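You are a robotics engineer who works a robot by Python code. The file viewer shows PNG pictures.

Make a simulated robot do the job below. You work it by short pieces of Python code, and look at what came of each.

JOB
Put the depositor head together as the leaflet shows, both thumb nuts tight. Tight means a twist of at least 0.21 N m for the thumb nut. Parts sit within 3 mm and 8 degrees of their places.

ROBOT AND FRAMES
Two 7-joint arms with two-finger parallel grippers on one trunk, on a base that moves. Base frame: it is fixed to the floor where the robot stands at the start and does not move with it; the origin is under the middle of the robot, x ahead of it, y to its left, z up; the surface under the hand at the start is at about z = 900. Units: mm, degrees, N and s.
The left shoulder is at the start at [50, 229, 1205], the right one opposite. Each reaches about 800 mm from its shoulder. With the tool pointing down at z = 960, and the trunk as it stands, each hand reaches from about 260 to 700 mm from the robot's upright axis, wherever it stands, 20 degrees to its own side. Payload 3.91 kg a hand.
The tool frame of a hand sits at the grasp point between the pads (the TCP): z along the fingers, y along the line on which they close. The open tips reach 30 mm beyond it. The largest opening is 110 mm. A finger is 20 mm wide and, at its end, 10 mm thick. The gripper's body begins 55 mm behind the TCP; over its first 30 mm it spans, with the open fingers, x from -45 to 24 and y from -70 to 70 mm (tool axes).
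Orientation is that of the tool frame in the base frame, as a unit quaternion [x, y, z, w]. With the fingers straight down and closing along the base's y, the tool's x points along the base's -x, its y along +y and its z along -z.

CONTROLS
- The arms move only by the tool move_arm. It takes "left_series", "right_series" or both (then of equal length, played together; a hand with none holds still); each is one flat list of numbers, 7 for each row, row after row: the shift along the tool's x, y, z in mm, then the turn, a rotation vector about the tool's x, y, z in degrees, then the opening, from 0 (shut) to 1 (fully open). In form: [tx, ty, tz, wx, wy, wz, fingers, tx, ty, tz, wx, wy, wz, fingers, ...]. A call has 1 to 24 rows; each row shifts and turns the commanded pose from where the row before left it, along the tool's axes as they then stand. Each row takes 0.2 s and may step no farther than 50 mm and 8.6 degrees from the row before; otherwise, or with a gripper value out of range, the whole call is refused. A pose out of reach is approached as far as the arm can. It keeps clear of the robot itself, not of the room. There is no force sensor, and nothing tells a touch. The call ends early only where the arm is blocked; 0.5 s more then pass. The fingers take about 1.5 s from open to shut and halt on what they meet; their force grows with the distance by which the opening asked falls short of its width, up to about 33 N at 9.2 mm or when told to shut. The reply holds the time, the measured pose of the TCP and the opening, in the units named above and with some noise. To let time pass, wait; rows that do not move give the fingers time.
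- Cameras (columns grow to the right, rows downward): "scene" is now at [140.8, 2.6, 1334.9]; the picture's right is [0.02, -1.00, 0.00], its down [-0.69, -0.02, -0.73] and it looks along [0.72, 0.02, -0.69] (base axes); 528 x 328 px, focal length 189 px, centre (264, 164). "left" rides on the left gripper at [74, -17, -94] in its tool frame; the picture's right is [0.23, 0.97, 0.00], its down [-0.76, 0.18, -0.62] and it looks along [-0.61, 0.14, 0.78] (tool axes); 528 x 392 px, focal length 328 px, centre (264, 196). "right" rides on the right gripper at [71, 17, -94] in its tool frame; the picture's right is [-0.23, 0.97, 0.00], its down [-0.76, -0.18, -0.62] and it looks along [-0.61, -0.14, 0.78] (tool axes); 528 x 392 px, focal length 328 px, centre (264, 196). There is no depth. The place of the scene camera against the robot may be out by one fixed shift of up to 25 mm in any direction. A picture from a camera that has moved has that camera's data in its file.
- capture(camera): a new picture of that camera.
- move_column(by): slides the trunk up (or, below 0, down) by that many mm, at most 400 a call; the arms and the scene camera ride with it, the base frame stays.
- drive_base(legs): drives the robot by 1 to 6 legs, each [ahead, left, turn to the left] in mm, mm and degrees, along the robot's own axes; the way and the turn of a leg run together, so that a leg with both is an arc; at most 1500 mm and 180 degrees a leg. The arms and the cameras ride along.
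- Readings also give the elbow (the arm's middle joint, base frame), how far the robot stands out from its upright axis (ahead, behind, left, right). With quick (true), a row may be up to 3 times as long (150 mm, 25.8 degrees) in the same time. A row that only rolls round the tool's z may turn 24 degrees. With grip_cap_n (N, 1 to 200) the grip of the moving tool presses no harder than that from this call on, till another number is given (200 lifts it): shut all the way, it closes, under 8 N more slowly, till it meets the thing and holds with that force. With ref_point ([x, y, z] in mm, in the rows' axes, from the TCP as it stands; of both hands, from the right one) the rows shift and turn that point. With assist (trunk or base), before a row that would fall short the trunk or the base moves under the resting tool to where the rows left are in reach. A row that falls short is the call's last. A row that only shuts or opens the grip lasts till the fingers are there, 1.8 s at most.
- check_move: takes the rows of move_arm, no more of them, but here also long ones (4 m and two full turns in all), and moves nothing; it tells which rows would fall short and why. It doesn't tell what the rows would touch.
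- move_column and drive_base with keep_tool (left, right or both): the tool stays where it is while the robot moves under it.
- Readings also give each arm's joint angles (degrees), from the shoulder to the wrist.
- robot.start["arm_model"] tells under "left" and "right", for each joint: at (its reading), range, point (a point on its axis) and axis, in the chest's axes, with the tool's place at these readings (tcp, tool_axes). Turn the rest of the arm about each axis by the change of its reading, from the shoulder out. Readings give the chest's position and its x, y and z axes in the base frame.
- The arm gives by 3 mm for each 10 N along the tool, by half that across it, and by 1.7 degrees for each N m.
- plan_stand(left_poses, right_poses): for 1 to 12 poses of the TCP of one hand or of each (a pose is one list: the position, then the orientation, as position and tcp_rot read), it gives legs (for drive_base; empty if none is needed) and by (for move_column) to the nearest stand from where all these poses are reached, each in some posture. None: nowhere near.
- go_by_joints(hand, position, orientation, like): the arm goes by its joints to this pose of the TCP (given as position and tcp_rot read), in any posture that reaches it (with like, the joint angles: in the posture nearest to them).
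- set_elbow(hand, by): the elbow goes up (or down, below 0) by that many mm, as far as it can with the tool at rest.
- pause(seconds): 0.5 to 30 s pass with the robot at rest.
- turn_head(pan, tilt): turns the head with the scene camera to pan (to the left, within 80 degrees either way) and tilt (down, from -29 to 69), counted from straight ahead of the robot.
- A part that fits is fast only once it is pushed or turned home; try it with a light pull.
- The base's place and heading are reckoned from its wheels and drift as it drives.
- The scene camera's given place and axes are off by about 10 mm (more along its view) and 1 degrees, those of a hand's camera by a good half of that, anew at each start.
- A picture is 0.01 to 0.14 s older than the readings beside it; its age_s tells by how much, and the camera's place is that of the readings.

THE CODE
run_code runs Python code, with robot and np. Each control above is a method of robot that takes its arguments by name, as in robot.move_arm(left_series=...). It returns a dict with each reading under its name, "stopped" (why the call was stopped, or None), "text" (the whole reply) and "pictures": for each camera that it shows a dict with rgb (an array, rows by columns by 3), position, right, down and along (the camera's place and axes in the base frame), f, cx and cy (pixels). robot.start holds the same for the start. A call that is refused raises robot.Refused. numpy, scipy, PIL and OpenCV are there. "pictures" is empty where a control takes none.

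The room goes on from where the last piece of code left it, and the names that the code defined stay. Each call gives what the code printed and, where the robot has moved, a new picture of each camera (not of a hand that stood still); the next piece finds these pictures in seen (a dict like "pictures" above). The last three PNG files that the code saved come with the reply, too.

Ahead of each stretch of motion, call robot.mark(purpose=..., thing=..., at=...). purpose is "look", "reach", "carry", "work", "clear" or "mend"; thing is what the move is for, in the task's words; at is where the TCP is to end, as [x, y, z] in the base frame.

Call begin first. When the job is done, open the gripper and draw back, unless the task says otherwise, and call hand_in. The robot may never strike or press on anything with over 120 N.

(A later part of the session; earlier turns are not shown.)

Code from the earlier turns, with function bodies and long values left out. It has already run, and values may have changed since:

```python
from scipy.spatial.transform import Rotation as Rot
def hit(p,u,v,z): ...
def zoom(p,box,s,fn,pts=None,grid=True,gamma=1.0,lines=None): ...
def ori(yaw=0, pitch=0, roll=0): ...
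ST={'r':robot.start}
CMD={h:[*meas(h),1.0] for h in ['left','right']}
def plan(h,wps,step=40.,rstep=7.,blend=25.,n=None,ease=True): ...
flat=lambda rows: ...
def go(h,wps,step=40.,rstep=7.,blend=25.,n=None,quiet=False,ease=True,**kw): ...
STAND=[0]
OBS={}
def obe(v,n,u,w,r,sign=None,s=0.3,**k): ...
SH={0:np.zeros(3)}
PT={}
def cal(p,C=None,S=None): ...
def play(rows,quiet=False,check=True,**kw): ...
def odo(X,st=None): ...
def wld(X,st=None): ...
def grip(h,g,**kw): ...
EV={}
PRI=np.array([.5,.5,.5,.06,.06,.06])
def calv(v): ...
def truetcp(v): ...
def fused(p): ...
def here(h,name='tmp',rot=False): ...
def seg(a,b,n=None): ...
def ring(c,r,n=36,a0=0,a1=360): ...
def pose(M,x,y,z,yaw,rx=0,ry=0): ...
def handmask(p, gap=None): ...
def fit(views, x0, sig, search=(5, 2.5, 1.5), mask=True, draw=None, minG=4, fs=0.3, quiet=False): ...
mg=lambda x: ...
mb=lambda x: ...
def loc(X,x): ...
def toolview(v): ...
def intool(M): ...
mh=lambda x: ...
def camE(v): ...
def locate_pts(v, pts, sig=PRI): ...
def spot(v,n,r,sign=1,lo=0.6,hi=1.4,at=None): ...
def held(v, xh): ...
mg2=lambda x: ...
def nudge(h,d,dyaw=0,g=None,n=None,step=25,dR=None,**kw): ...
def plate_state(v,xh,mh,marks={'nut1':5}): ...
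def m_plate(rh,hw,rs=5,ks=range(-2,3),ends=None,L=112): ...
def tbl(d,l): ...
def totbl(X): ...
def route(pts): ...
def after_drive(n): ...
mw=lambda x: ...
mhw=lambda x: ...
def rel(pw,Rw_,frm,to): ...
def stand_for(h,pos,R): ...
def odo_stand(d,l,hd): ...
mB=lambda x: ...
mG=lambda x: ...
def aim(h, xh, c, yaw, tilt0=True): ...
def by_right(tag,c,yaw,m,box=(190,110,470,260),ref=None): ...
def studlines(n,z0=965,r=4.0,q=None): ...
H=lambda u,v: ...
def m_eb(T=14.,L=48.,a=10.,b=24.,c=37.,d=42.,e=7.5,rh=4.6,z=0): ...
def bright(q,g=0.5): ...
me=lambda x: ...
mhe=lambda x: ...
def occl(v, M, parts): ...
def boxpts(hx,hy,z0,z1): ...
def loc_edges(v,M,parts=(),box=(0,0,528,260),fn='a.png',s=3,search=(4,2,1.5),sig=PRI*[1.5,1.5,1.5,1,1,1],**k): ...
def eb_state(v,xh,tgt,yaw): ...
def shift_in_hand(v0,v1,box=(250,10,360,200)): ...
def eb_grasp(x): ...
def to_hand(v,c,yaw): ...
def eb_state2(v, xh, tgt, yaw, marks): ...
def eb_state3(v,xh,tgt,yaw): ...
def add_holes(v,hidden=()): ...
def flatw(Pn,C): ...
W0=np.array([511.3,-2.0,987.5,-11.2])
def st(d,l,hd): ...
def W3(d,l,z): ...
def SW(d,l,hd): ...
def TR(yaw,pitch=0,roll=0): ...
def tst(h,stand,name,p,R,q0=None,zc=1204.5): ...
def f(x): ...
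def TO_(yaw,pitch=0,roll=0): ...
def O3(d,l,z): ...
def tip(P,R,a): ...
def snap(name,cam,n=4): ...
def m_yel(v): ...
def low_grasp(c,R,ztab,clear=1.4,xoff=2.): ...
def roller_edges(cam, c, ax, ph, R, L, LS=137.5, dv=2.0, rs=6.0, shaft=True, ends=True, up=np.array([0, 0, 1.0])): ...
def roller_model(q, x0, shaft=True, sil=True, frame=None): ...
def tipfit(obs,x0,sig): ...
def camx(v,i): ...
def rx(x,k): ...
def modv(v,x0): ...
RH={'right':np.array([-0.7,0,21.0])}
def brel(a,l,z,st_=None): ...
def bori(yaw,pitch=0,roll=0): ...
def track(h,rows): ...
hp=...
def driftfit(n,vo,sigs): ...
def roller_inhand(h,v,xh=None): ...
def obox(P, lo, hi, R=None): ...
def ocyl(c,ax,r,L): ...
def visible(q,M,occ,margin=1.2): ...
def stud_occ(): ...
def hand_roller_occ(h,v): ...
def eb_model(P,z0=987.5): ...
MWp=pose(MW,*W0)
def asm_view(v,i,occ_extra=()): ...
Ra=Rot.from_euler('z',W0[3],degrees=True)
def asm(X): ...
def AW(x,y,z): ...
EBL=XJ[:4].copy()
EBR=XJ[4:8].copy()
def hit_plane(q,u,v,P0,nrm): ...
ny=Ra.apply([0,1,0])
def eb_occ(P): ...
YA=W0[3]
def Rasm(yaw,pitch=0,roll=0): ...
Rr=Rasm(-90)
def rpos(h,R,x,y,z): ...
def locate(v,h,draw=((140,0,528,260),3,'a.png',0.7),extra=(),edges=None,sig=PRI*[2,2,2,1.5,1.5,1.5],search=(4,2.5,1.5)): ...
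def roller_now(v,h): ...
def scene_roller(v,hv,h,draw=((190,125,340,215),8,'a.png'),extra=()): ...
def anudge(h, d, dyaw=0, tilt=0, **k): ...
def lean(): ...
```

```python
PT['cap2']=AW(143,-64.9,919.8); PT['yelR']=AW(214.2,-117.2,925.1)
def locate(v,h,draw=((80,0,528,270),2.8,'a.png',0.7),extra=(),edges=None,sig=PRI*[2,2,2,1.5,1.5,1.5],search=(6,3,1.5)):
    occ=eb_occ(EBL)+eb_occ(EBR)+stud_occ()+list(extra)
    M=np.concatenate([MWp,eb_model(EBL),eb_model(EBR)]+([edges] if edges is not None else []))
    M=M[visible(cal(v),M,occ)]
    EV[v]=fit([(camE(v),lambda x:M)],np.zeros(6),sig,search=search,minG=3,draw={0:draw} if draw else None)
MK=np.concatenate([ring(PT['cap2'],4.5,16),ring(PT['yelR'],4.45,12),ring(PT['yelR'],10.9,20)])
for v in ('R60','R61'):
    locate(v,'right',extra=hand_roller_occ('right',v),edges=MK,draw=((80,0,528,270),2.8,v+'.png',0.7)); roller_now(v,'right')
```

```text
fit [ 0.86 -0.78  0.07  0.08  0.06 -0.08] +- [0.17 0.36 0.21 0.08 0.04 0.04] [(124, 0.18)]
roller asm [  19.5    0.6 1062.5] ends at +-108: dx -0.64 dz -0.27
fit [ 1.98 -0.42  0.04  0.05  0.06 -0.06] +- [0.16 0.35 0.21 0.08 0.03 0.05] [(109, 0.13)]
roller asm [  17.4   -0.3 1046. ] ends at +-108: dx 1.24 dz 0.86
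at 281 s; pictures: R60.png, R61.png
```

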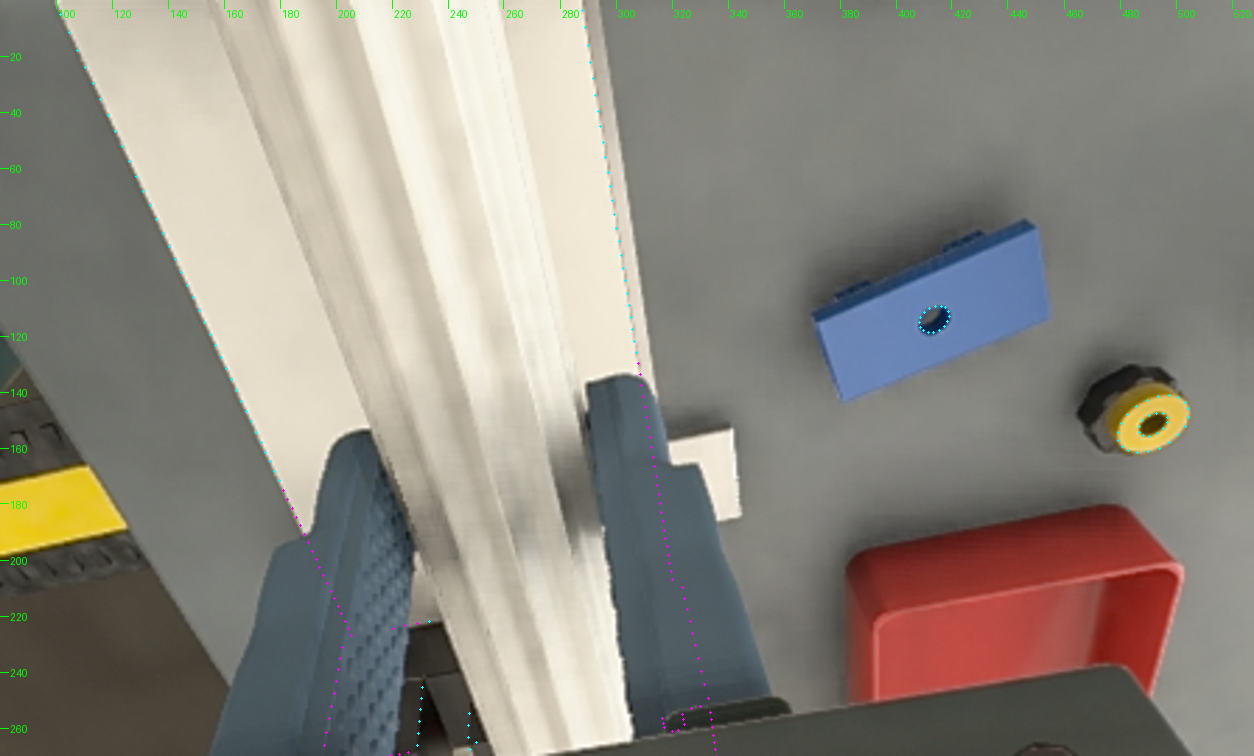

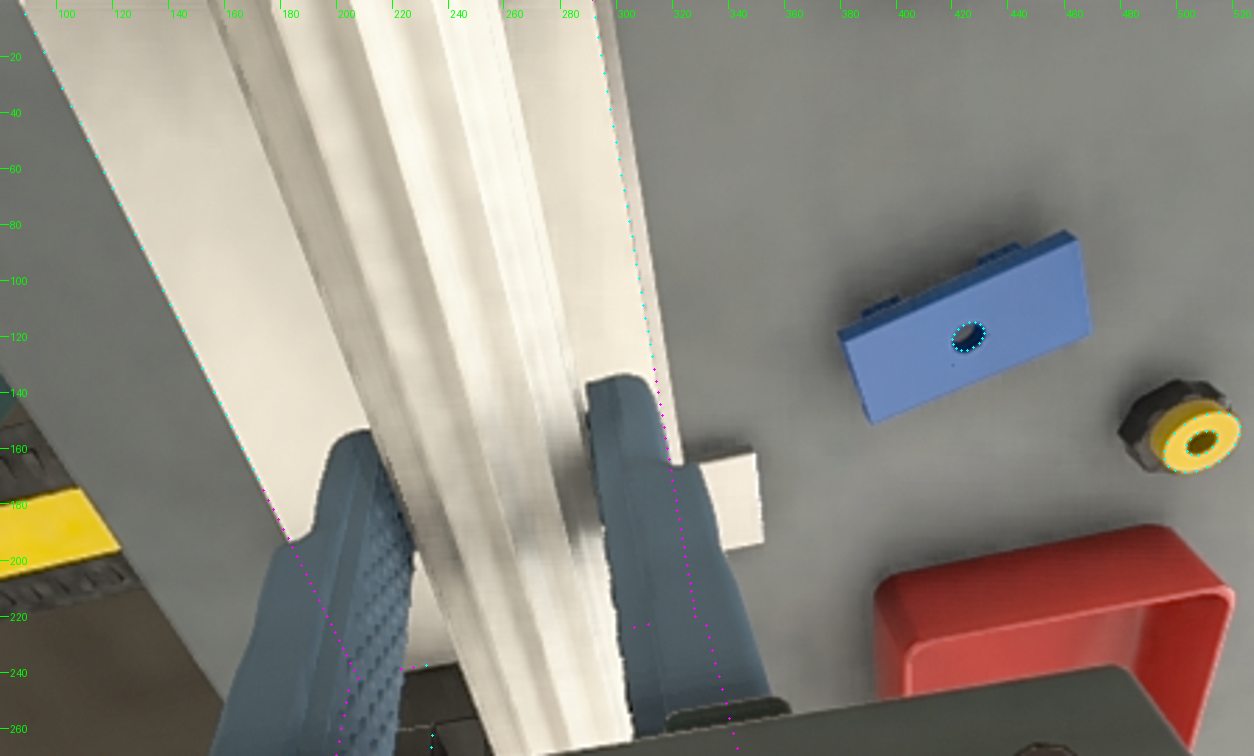

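```python
anudge('right',[0.2,0.1,-13],dyaw=0.15,n=6)
here('right','R62',rot=True); locate('R62','right',extra=hand_roller_occ('right','R62'),edges=MK,draw=None); c,ax=roller_now('R62','right')
snap('S23','scene',8); scene_roller('S23','R62','right'); print(lean())
```

```text
fit [ 0.06 -0.8  -0.46  0.07  0.16  0.03] +- [0.17 0.35 0.24 0.08 0.04 0.05] [(99, 0.19)]
roller asm [  16.6    2.  1034.9] ends at +-108: dx 0.44 dz 0.35
scene: roller asm [  16.2    1.4 1035. ] yaw -0.02 tilt 0.0 L 90.35
([0.6, -0.1], 1201.2)
at 282 s; pictures: scene, right, a.png
```

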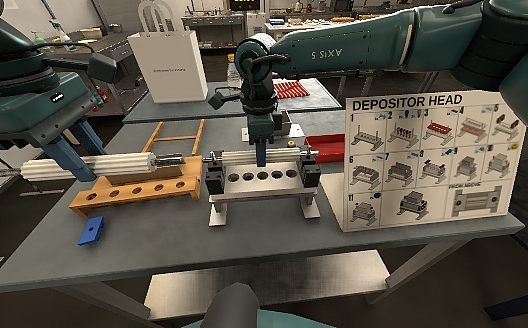

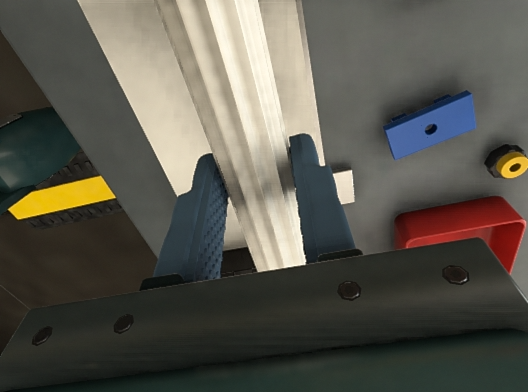

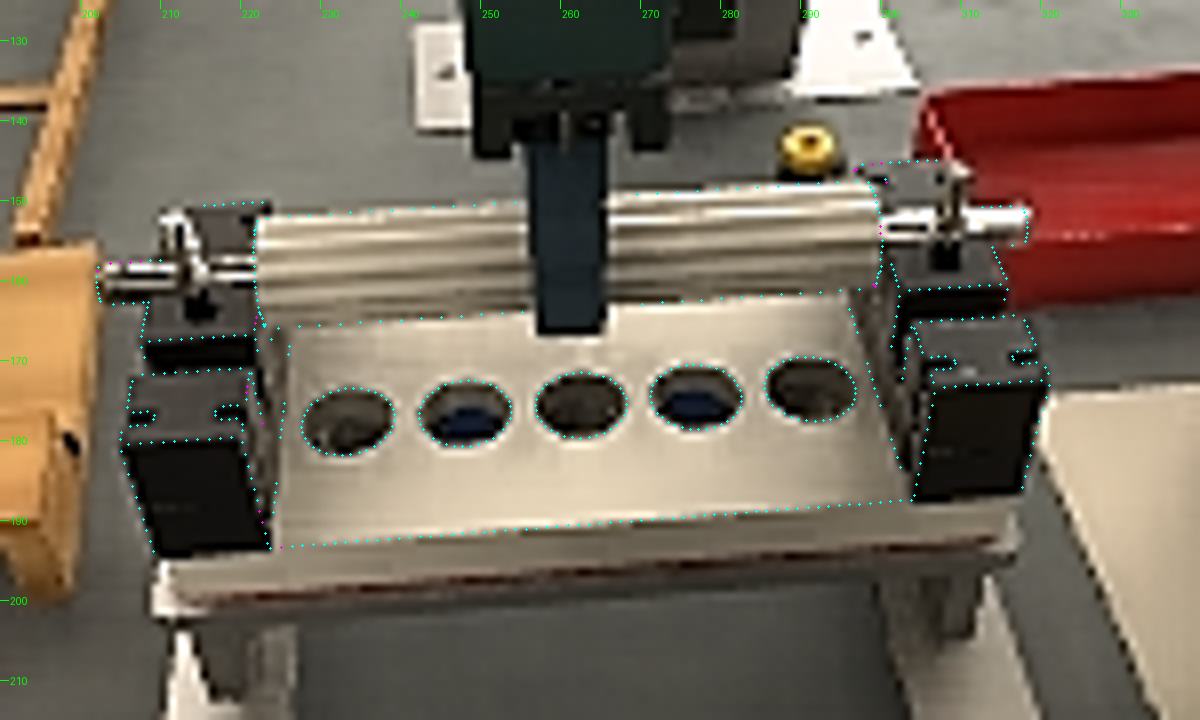

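```python
anudge('right',[0.5,-0.5,-18.5],n=6)
here('right','R63',rot=True); locate('R63','right',extra=hand_roller_occ('right','R63'),edges=MK,draw=None); c,ax=roller_now('R63','right')
snap('S24','scene',8); scene_roller('S24','R63','right'); print(lean())
```

```text
fit [ 0.23 -1.11 -0.51  0.05  0.1   0.01] +- [0.13 0.27 0.15 0.07 0.03 0.05] [(104, 0.18)]
roller asm [  17.2    0.2 1016.4] ends at +-108: dx 0.71 dz 0.57
scene: roller asm [  17.3   -1.  1016.5] yaw -0.32 tilt 0.1 L 90.34
([0.2, 0.0], 1201.3)
at 283 s; pictures: scene, right, a.png
```

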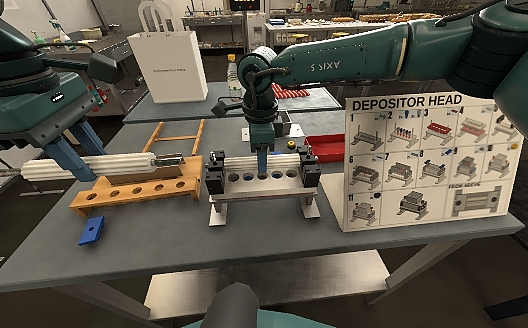

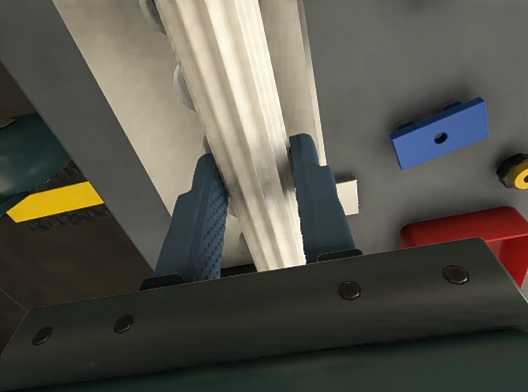

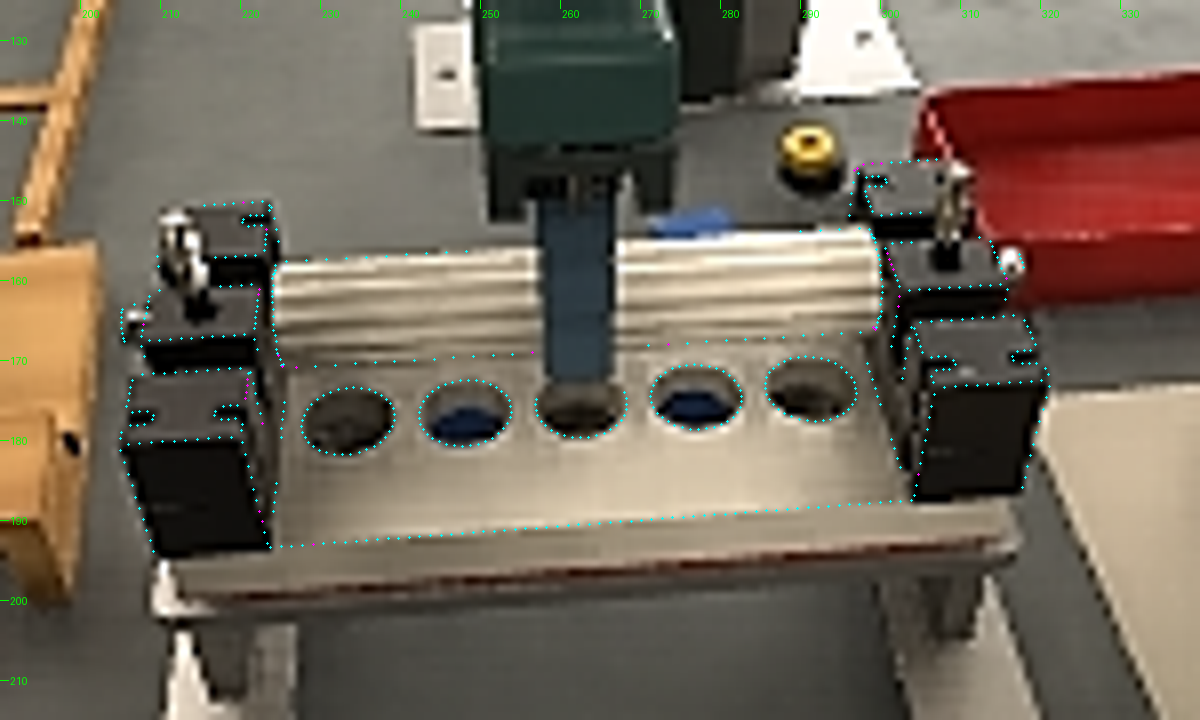

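```python
anudge('right',[0,0,-3.0],n=3)
here('right','R64',rot=True); locate('R64','right',extra=hand_roller_occ('right','R64'),edges=MK,draw=None); c,ax=roller_now('R64','right'); print(lean())
```

```text
fit [ 0.85 -0.94 -0.19  0.05 -0.01 -0.05] +- [0.14 0.27 0.15 0.07 0.03 0.04] [(112, 0.21)]
roller asm [  17.4    0.3 1016.4] ends at +-108: dx 0.79 dz 0.66
([-0.2, 0.1], 1201.0)
at 284 s; pictures: scene
```

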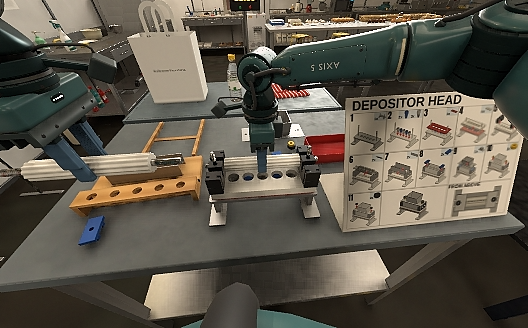

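```python
anudge('right',[0,0,2.5],n=1)
park=brel(310,-260,1130)
robot.mark(purpose='clear',thing='white fluted roller',at=[float(v) for v in park])
grip('right',0.4)
here('right','R65')
anudge('right',[0,0,62],step=25)
here('right','R66'); locate('R66','right',extra=[ocyl(AW(17.5,0,1016),ny,16.5,90.3)],edges=MK,draw=None)
q=calv('R66'); x0=np.r_[AW(17.5,0,1016),YA,0,16.45,90.25,137.2,0]
best=None
x=fit([(q,roller_model(q,x0,shaft=False))],x0,[2,2,2,1,15,.03,.03,.1,.5],draw={0:((140,0,400,290),4,'a.png')}); print(asm(x[:3]))
```

```text
gap 44.0 t 285.2
fit [ 0.98 -0.69 -1.12 -0.01  0.05 -0.04] +- [0.18 0.32 0.18 0.07 0.04 0.03] [(227, 0.21)]
fit [ 528.01   -5.07 1016.95  -11.26    0.72   16.45   90.25  137.2    -0.09] +- [0.2  0.74 0.64 0.07 0.75 0.03 0.03 0.1  0.38] [(71, 0.11)]
[  17.     0.2 1016.9]
at 286 s; pictures: scene, right, a.png
```

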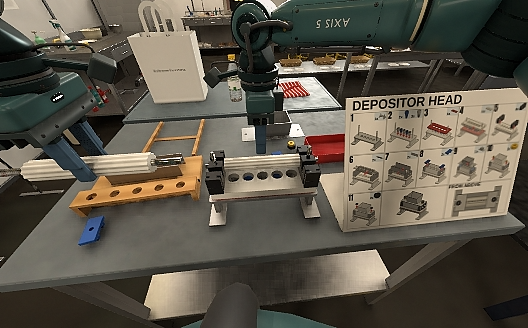

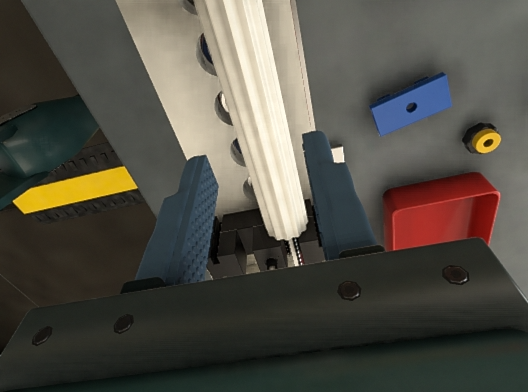

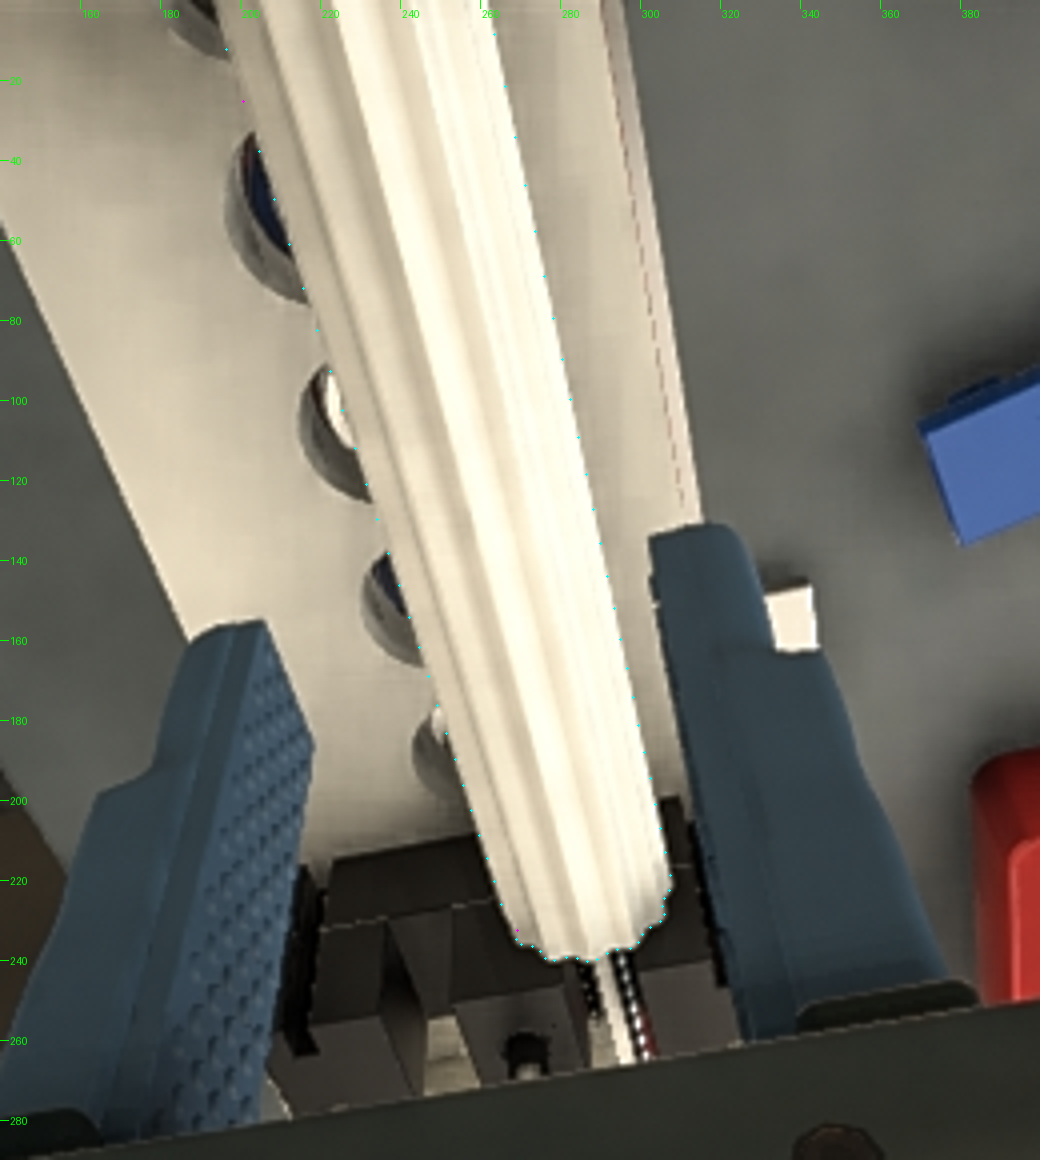

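```python
ROL1=AW(17.1,0.1,1016.5)
Rl=Rasm(90,0,-48); print(Ra.inv().apply(Rl.apply([0,0,1])))
here('left','tmp',rot=True); here('right','tmp',rot=True)
rr=plan('right',[(odo(AW(-25,-15,1128)),CMD['right'][1],0.4),(park,bori(-70),0.4)],step=40,blend=30)
rl=plan('left',[(rpos('left',Rl,-45,30,1105),Rl,0),(rpos('left',Rl,-20,0,1085),Rl,0),(rpos('left',Rl,-17.3,0,1064),Rl,0)],step=30,blend=20)
rl=[[0,0,0,0,0,0,0]]*3+rl; rr=rr+[[0,0,0,0,0,0,0.4]]*(len(rl)-len(rr))
hp0=hp[12:]
print(len(rl),[round(float(np.min(np.linalg.norm((a[0]+a[1].apply(hp))[:,None]-(b[0]+b[1].apply(hp0))[None],axis=2)))) for a,b in zip(track('left',rl),track('right',rr))])
print([np.round(asm(wld(a[0]+a[1].apply(RH['left'])))).tolist() for a in track('left',rl)])
print(robot.check_move(left_series=flat(rl),right_series=flat(rr))['text'])
```

```text
[ 0.7 -0.  -0.7]
15 [123, 115, 132, 145, 149, 156, 166, 177, 166, 140, 115, 97, 97, 92, 96]
[[-88.0, 273.0, 1125.0], [-88.0, 273.0, 1125.0], [-88.0, 273.0, 1125.0], [-85.0, 257.0, 1123.0], [-80.0, 229.0, 1120.0], [-75.0, 201.0, 1117.0], [-69.0, 173.0, 1115.0], [-64.0, 145.0, 1112.0], [-60.0, 117.0, 1110.0], [-55.0, 89.0, 1108.0], [-50.0, 61.0, 1107.0], [-44.0, 34.0, 1104.0], [-31.0, 13.0, 1093.0], [-19.0, 0.0, 1075.0], [-17.0, -0.0, 1064.0]]
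every row is in reach
at 286 s; pictures: scene
```

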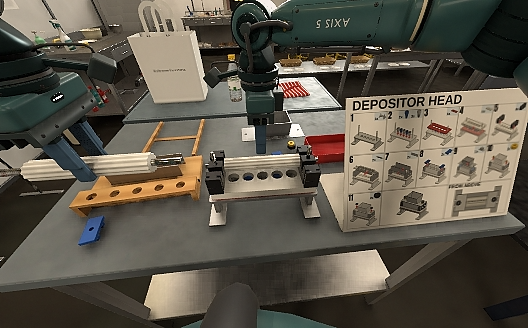

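```python
park=brel(300,-315,1130)
rr=plan('right',[(odo(AW(-30,-15,1128)),CMD['right'][1],0.4),(park,bori(-70),0.4)],step=40,blend=30)
rl=plan('left',[(rpos('left',Rl,-45,30,1108),Rl,0),(rpos('left',Rl,-19,0,1092),Rl,0),(rpos('left',Rl,-17.3,0,1066),Rl,0)],step=27,blend=20)
rl=[[0,0,0,0,0,0,0]]*3+rl
robot.mark(purpose='carry',thing='second white fluted roller',at=[float(v) for v in rpos('left',Rl,-17.3,0,1016.4)])
play({'left':rl,'right':rr})
R1OCC=[ocyl(ROL1,ny,16.5,90.3),ocyl(ROL1,ny,5.6,137)]
here('left','L71',rot=True); locate('L71','left',extra=hand_roller_occ('left','L71')+R1OCC,draw=((0,0,528,270),2.4,'b.png',0.7)); c,ax=roller_now('L71','left')
snap('S25','scene',8); scene_roller('S25','L71','left',extra=R1OCC); print(lean())
```

```text
left at [ 464.3   49.4 1081.6] err [ 0.4 -0.7  0.1] rot err [-0.1  0.1  0.2] gap 31.7 J [110.5, 7.2, -105.0, 117.5, -122.7, 87.3, 24.6] elb [452.3, 341.0, 1307.8] t 290.2
right at [ 270.2 -193.9 1127.4] err [-1.  -0.6 -2.6] rot err [-0.1  0.1 -0.1] gap 44.0 J [120.7, 81.2, -96.4, 131.1, -70.4, 104.9, -57.7] elb [28.4, -353.7, 1234.6] t 290.2
fit [-0.04  1.06  0.26 -0.04  0.01 -0.02] +- [0.32 0.29 0.2  0.07 0.08 0.07] [(89, 0.11)]
roller asm [ -17.5    0.7 1066.3] ends at +-108: dx -0.4 dz -0.06
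scene: roller asm [ -17.9    0.6 1066.3] yaw 0.17 tilt -0.03 L 90.31
([0.3, -0.1], 1204.0)
at 290 s; pictures: scene, right, left, b.png, a.png
```

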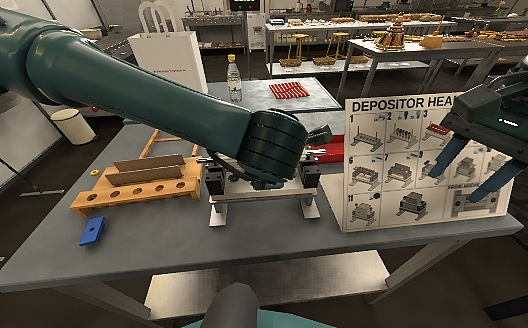

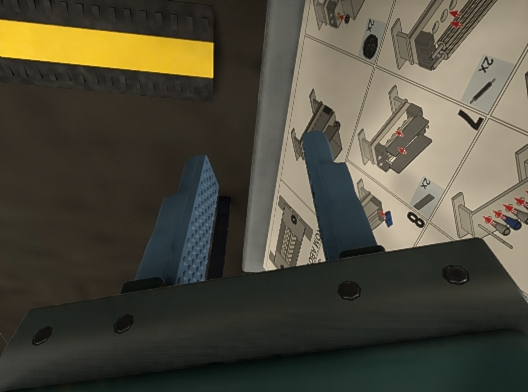

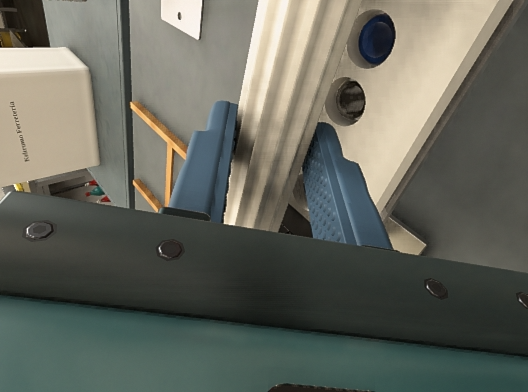

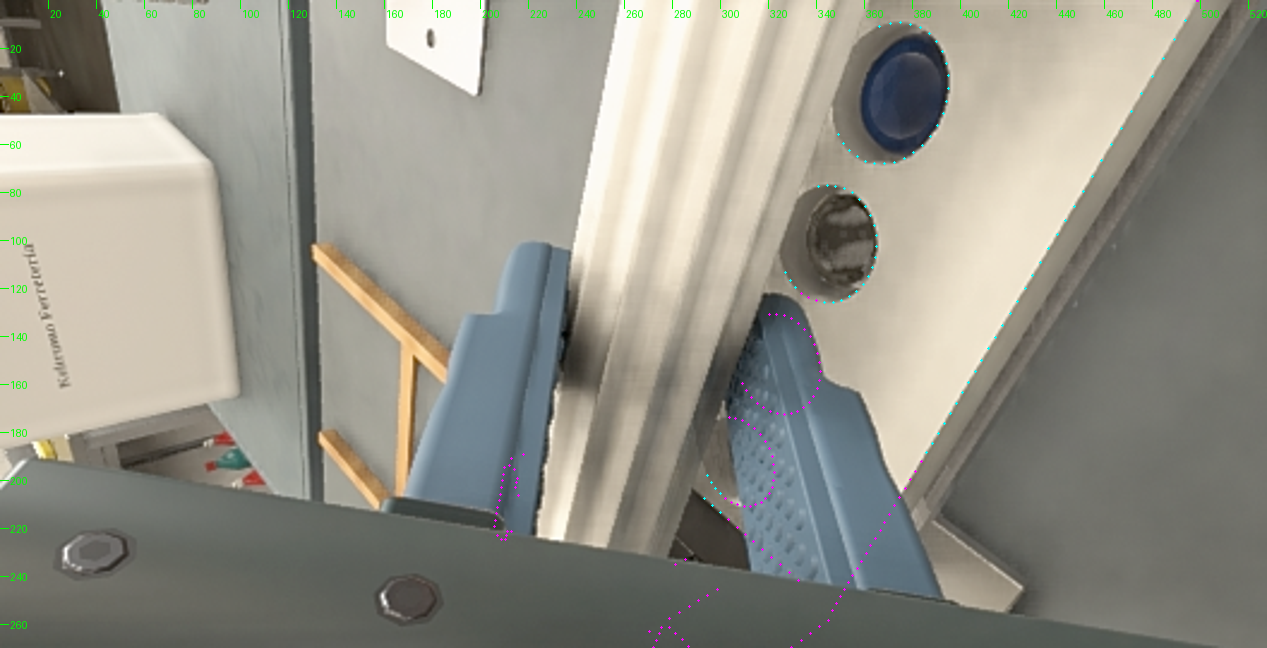

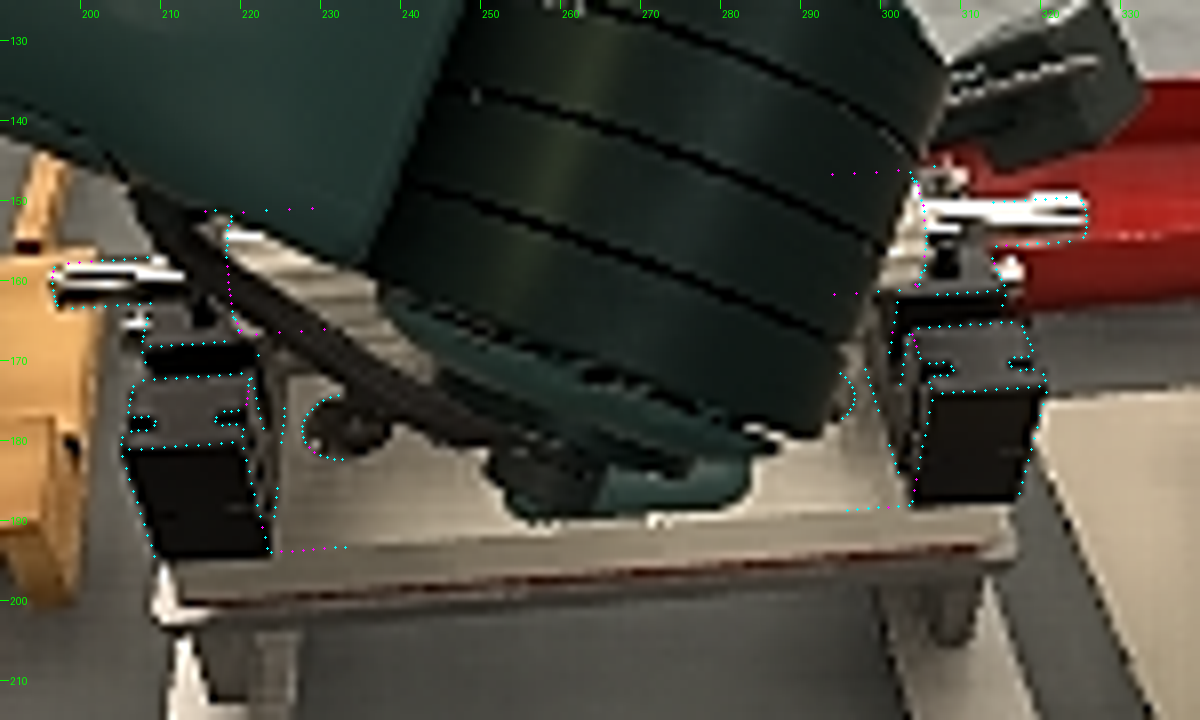

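```python
def look_roller(n,s):
    here('left',n,rot=True); locate(n,'left',extra=hand_roller_occ('left',n)+R1OCC,draw=None); c,ax=roller_now(n,'left')
    snap(s,'scene',8); scene_roller(s,n,'left',extra=R1OCC); print(lean())
anudge('left',[0.2,-0.4,-21],n=6)
look_roller('L72','S26')
```

```text
fit [ 0.64  0.89  0.57 -0.    0.06 -0.07] +- [0.3  0.27 0.28 0.08 0.08 0.07] [(62, 0.15)]
roller asm [ -17.7   -0.9 1045.1] ends at +-108: dx -0.28 dz -0.26
scene: roller asm [ -17.8   -1.1 1045. ] yaw 0.25 tilt -0.15 L 90.22
([0.3, -0.1], 1203.9)
at 292 s; pictures: scene, left, a.png
```

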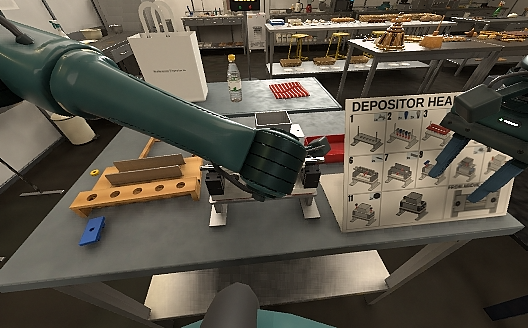

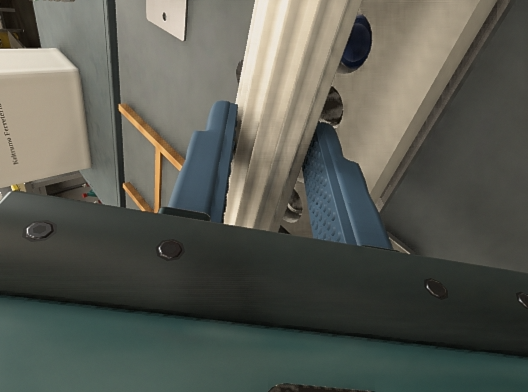

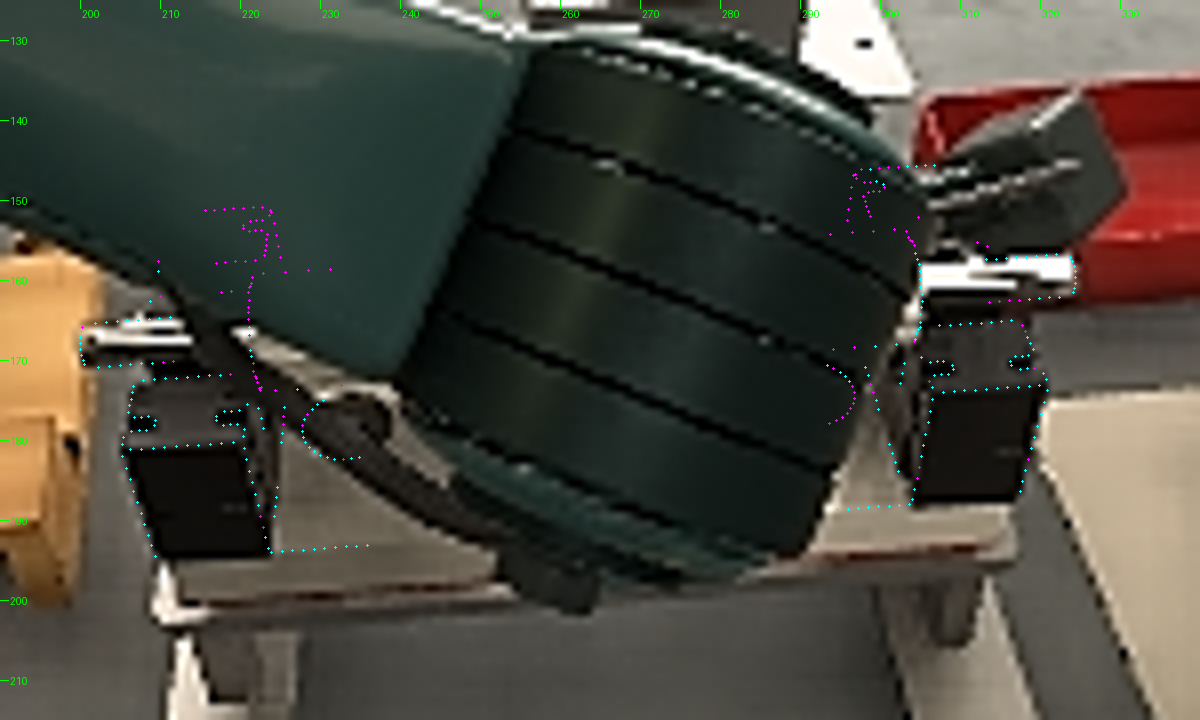

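```python
anudge('left',[0.4,0.3,-14],n=5)
look_roller('L73','S27')
```

```text
fit [-0.74  1.04 -0.36 -0.02 -0.01 -0.03] +- [0.3  0.29 0.38 0.08 0.08 0.07] [(38, 0.19)]
roller asm [ -16.8   -0.2 1031.2] ends at +-108: dx -0.13 dz -0.12
scene: roller asm [ -17.9    0.1 1030.7] yaw 0.05 tilt -0.02 L 90.41
([0.2, -0.1], 1203.9)
at 293 s; pictures: scene, left, a.png
```

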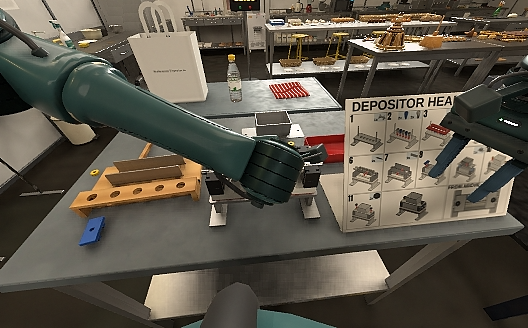

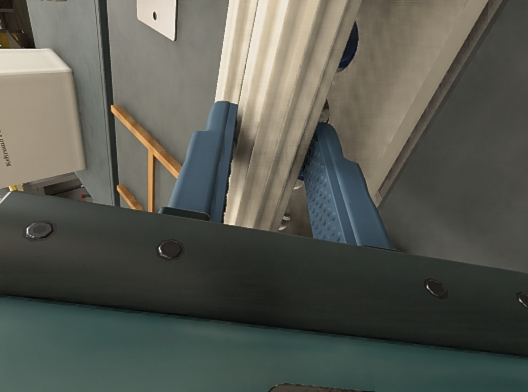

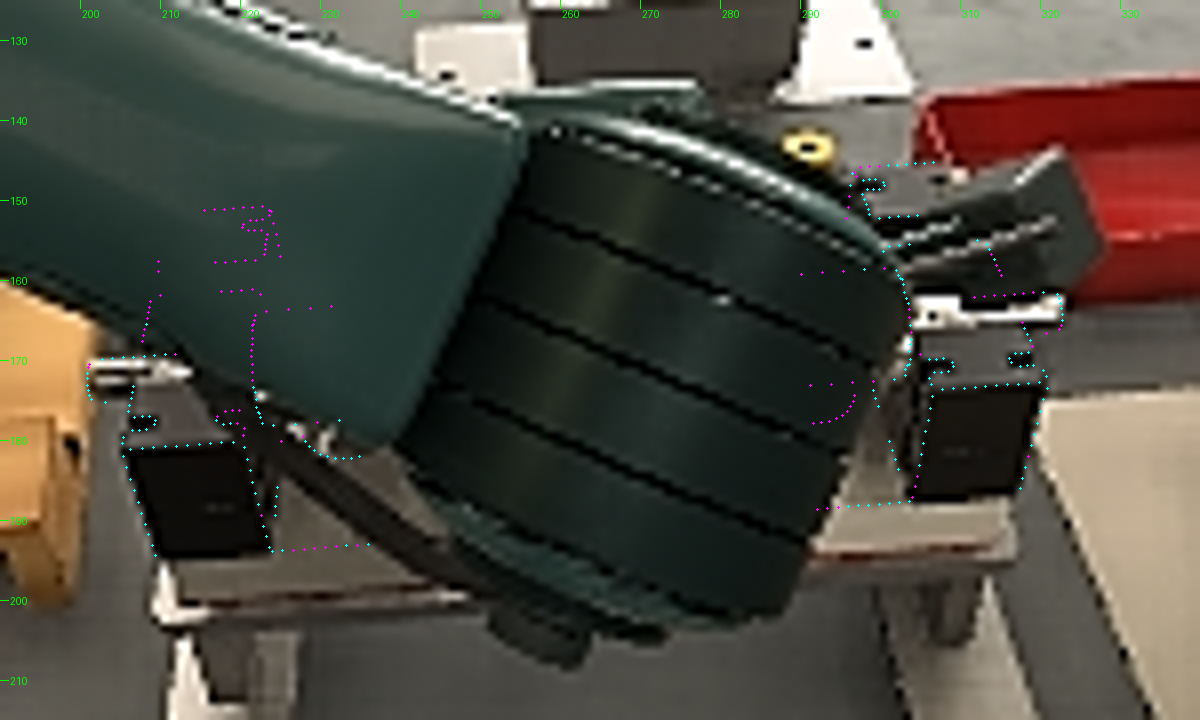

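```python
anudge('left',[0,0,-14.6],n=6)
look_roller('L74','S28')
```

```text
fit [ 0.53  0.28 -0.15 -0.02  0.03 -0.03] +- [0.54 0.9  0.97 0.09 0.09 0.08] [(19, 0.11)]
roller asm [ -16.6    0.1 1016.4] ends at +-108: dx -0.19 dz 0.08
scene: roller asm [ -17.6    0.6 1015.9] yaw 0.11 tilt 0.06 L 90.41
([0.3, -0.1], 1203.9)
at 294 s; pictures: scene, left, a.png
```

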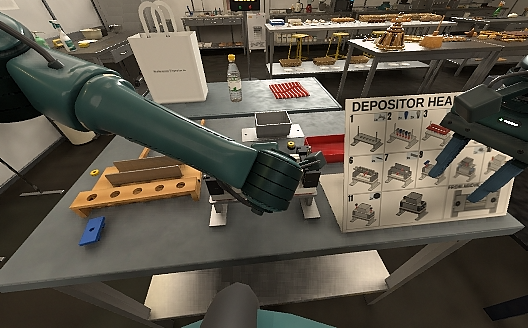

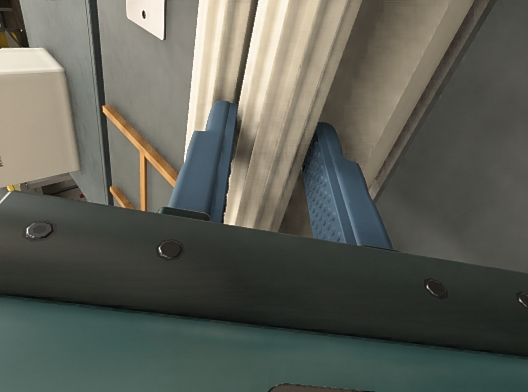

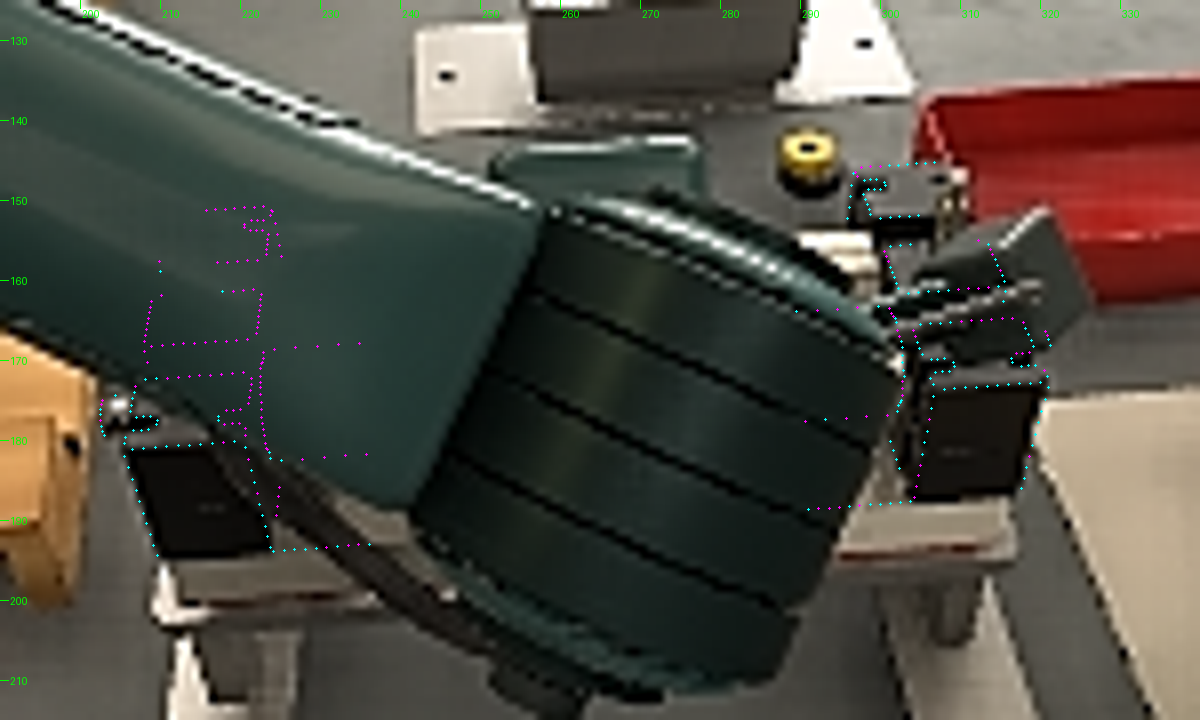

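```python
c,R=CMD['left'][:2]
robot.mark(purpose='clear',thing='second white fluted roller',at=[float(v) for v in tip(c,R,60)])
grip('left',0.345)
go('left',[(tip(c,R,58),R,0.345)],step=18)
here('left','L75',rot=True); locate('L75','left',extra=R1OCC+[ocyl(AW(-17.2,0,1016.4),ny,16.5,90.3)],draw=None)
q=calv('L75'); x0=np.r_[AW(-17.2,0,1016.4),YA,0.5,16.45,90.25,137.2,0]
x=fit([(q,roller_model(q,x0,shaft=False))],x0,[2,2,2,1,15,.03,.03,.1,.5],draw={0:((140,0,440,260),4,'a.png')}); print(asm(x[:3]))
zoom(cal('L70'),(0,0,200,210),5,'b.png',pts=[PT[k] for k in('sp1L','sp2L','yel1')])
```

```text
gap 37.7 t 294.9
left at [ 421.8   60.7 1070.9] err [-1.7  0.  -0.1] rot err [0.  0.1 0. ] gap 37.7 J [109.7, 4.2, -104.5, 123.7, -122.4, 92.7, 32.1] elb [447.5, 323.1, 1303.5] t 296.5
fit [ 0.32  0.58 -0.08 -0.04  0.04 -0.04] +- [0.33 0.39 0.99 0.08 0.08 0.07] [(36, 0.09)]
fit [ 493.31    0.76 1016.71  -10.99   -0.21   16.45   90.25  137.2     0.08] +- [0.47 0.72 0.45 0.31 1.14 0.03 0.03 0.1  0.35] [(52, 0.12)]
[ -18.2   -0.8 1016.7]
at 296 s; pictures: scene, left, a.png, b.png
```

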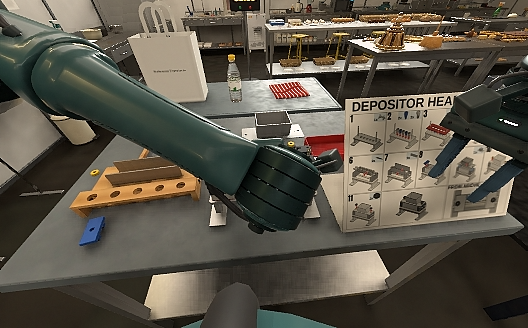

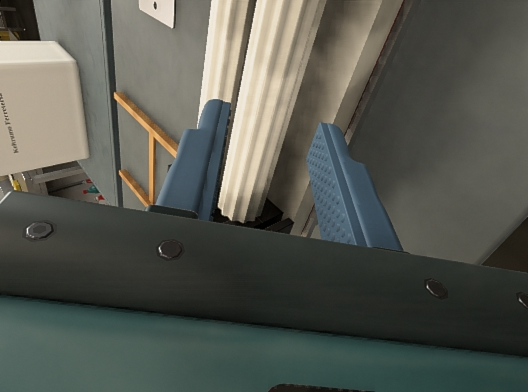

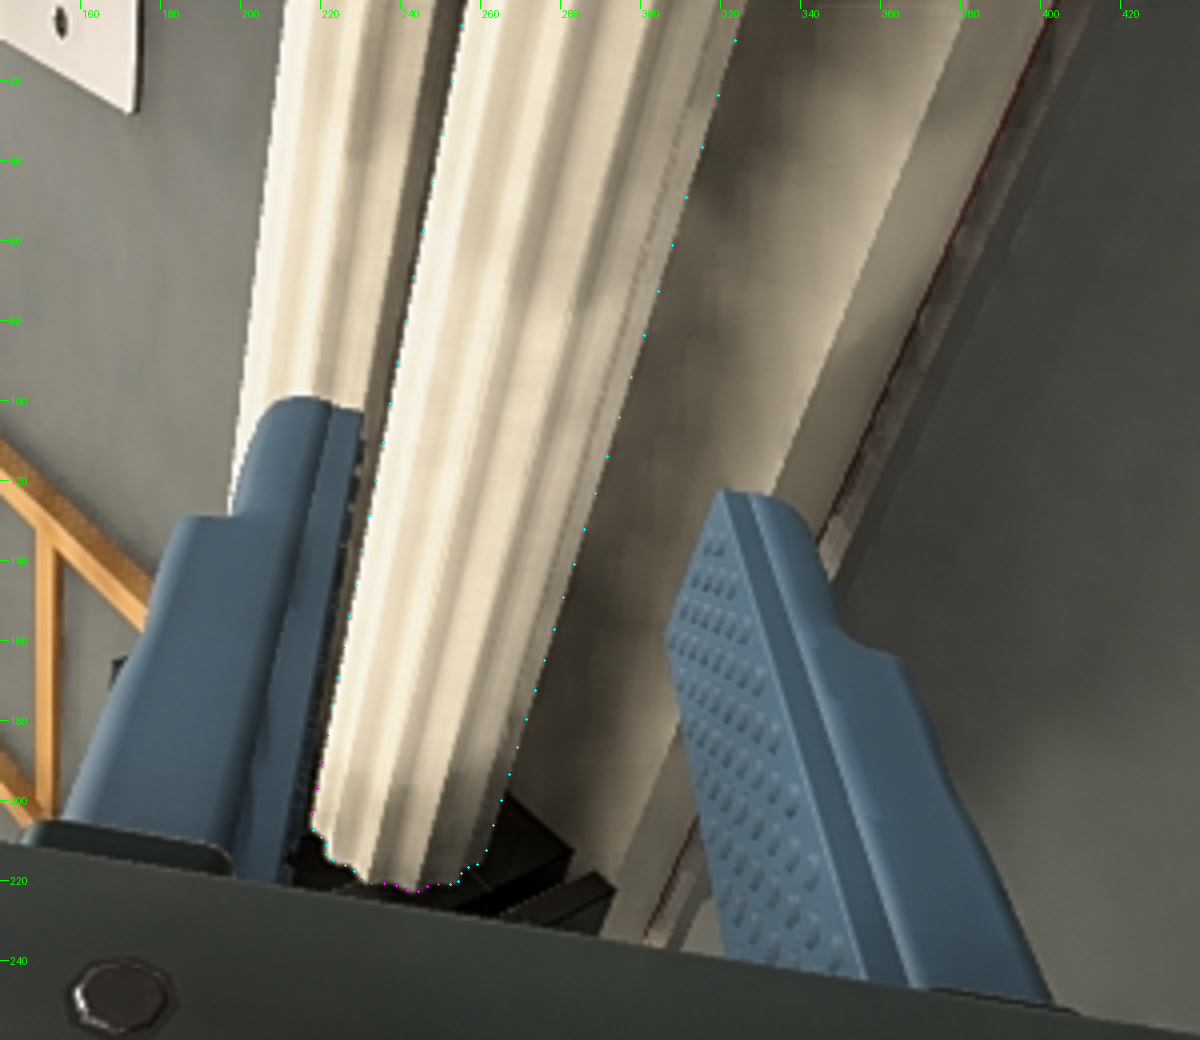

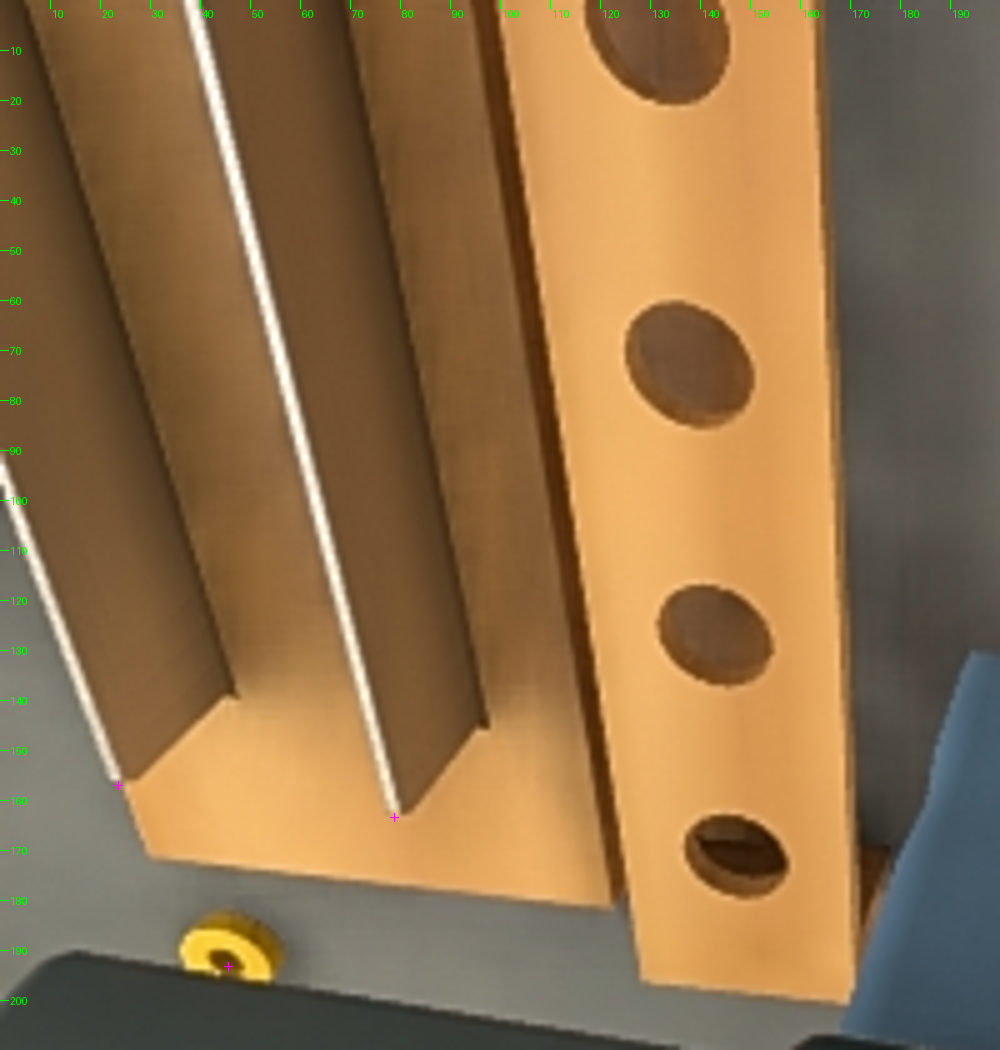

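```python
ROL2=AW(-18,-0.5,1016.5); ROCC=R1OCC+[ocyl(ROL2,ny,16.5,90.3),ocyl(ROL2,ny,5.6,137)]
def Rw_(yaw,pitch=0,roll=0): return ori(yaw-SH[STAND[0]][2],pitch,roll)
c2=(PT['sp2L']+PT['sp2R'])/2; d=PT['sp2L']-PT['sp2R']; y2=np.degrees(np.arctan2(d[1],d[0])); print(c2,y2)
Rs=Rw_(y2); ps=odo(c2)+[0,0,21]
robot.mark(purpose='reach',thing='steel side plate',at=[float(v) for v in ps])
c,R=CMD['left'][:2]
wp=[(odo(AW(-75,40,1128)),Rasm(90,0,-36),0.32),(odo(AW(40,230,1125)),Rasm(92,0,-10),0.22),(ps+[0,0,75],Rs,0.18)]
go('left',wp,step=38,blend=40)
here('left','L76',rot=True); snap('L76','left',8); snap('S29','scene',8)
zoom(cal('L76'),(100,0,450,250),3.4,'a.png',pts=[PT[k] for k in('sp1L','sp2L','yel1')])
zoom(cal('S29'),(190,125,340,215),8,'b.png')
```

```text
[715.5 306.3 958.1] 83.78310019218254
left at [ 723.1  335.2 1054. ] err [ 2.3 -1.9 -0.1] rot err [ 0.2 -0.   0.2] gap 19.7 J [97.7, 34.3, -98.1, 53.5, -82.8, 90.8, -66.5] elb [459.9, 485.0, 1239.0] t 299.8
at 300 s; pictures: scene, left, a.png, b.png
```

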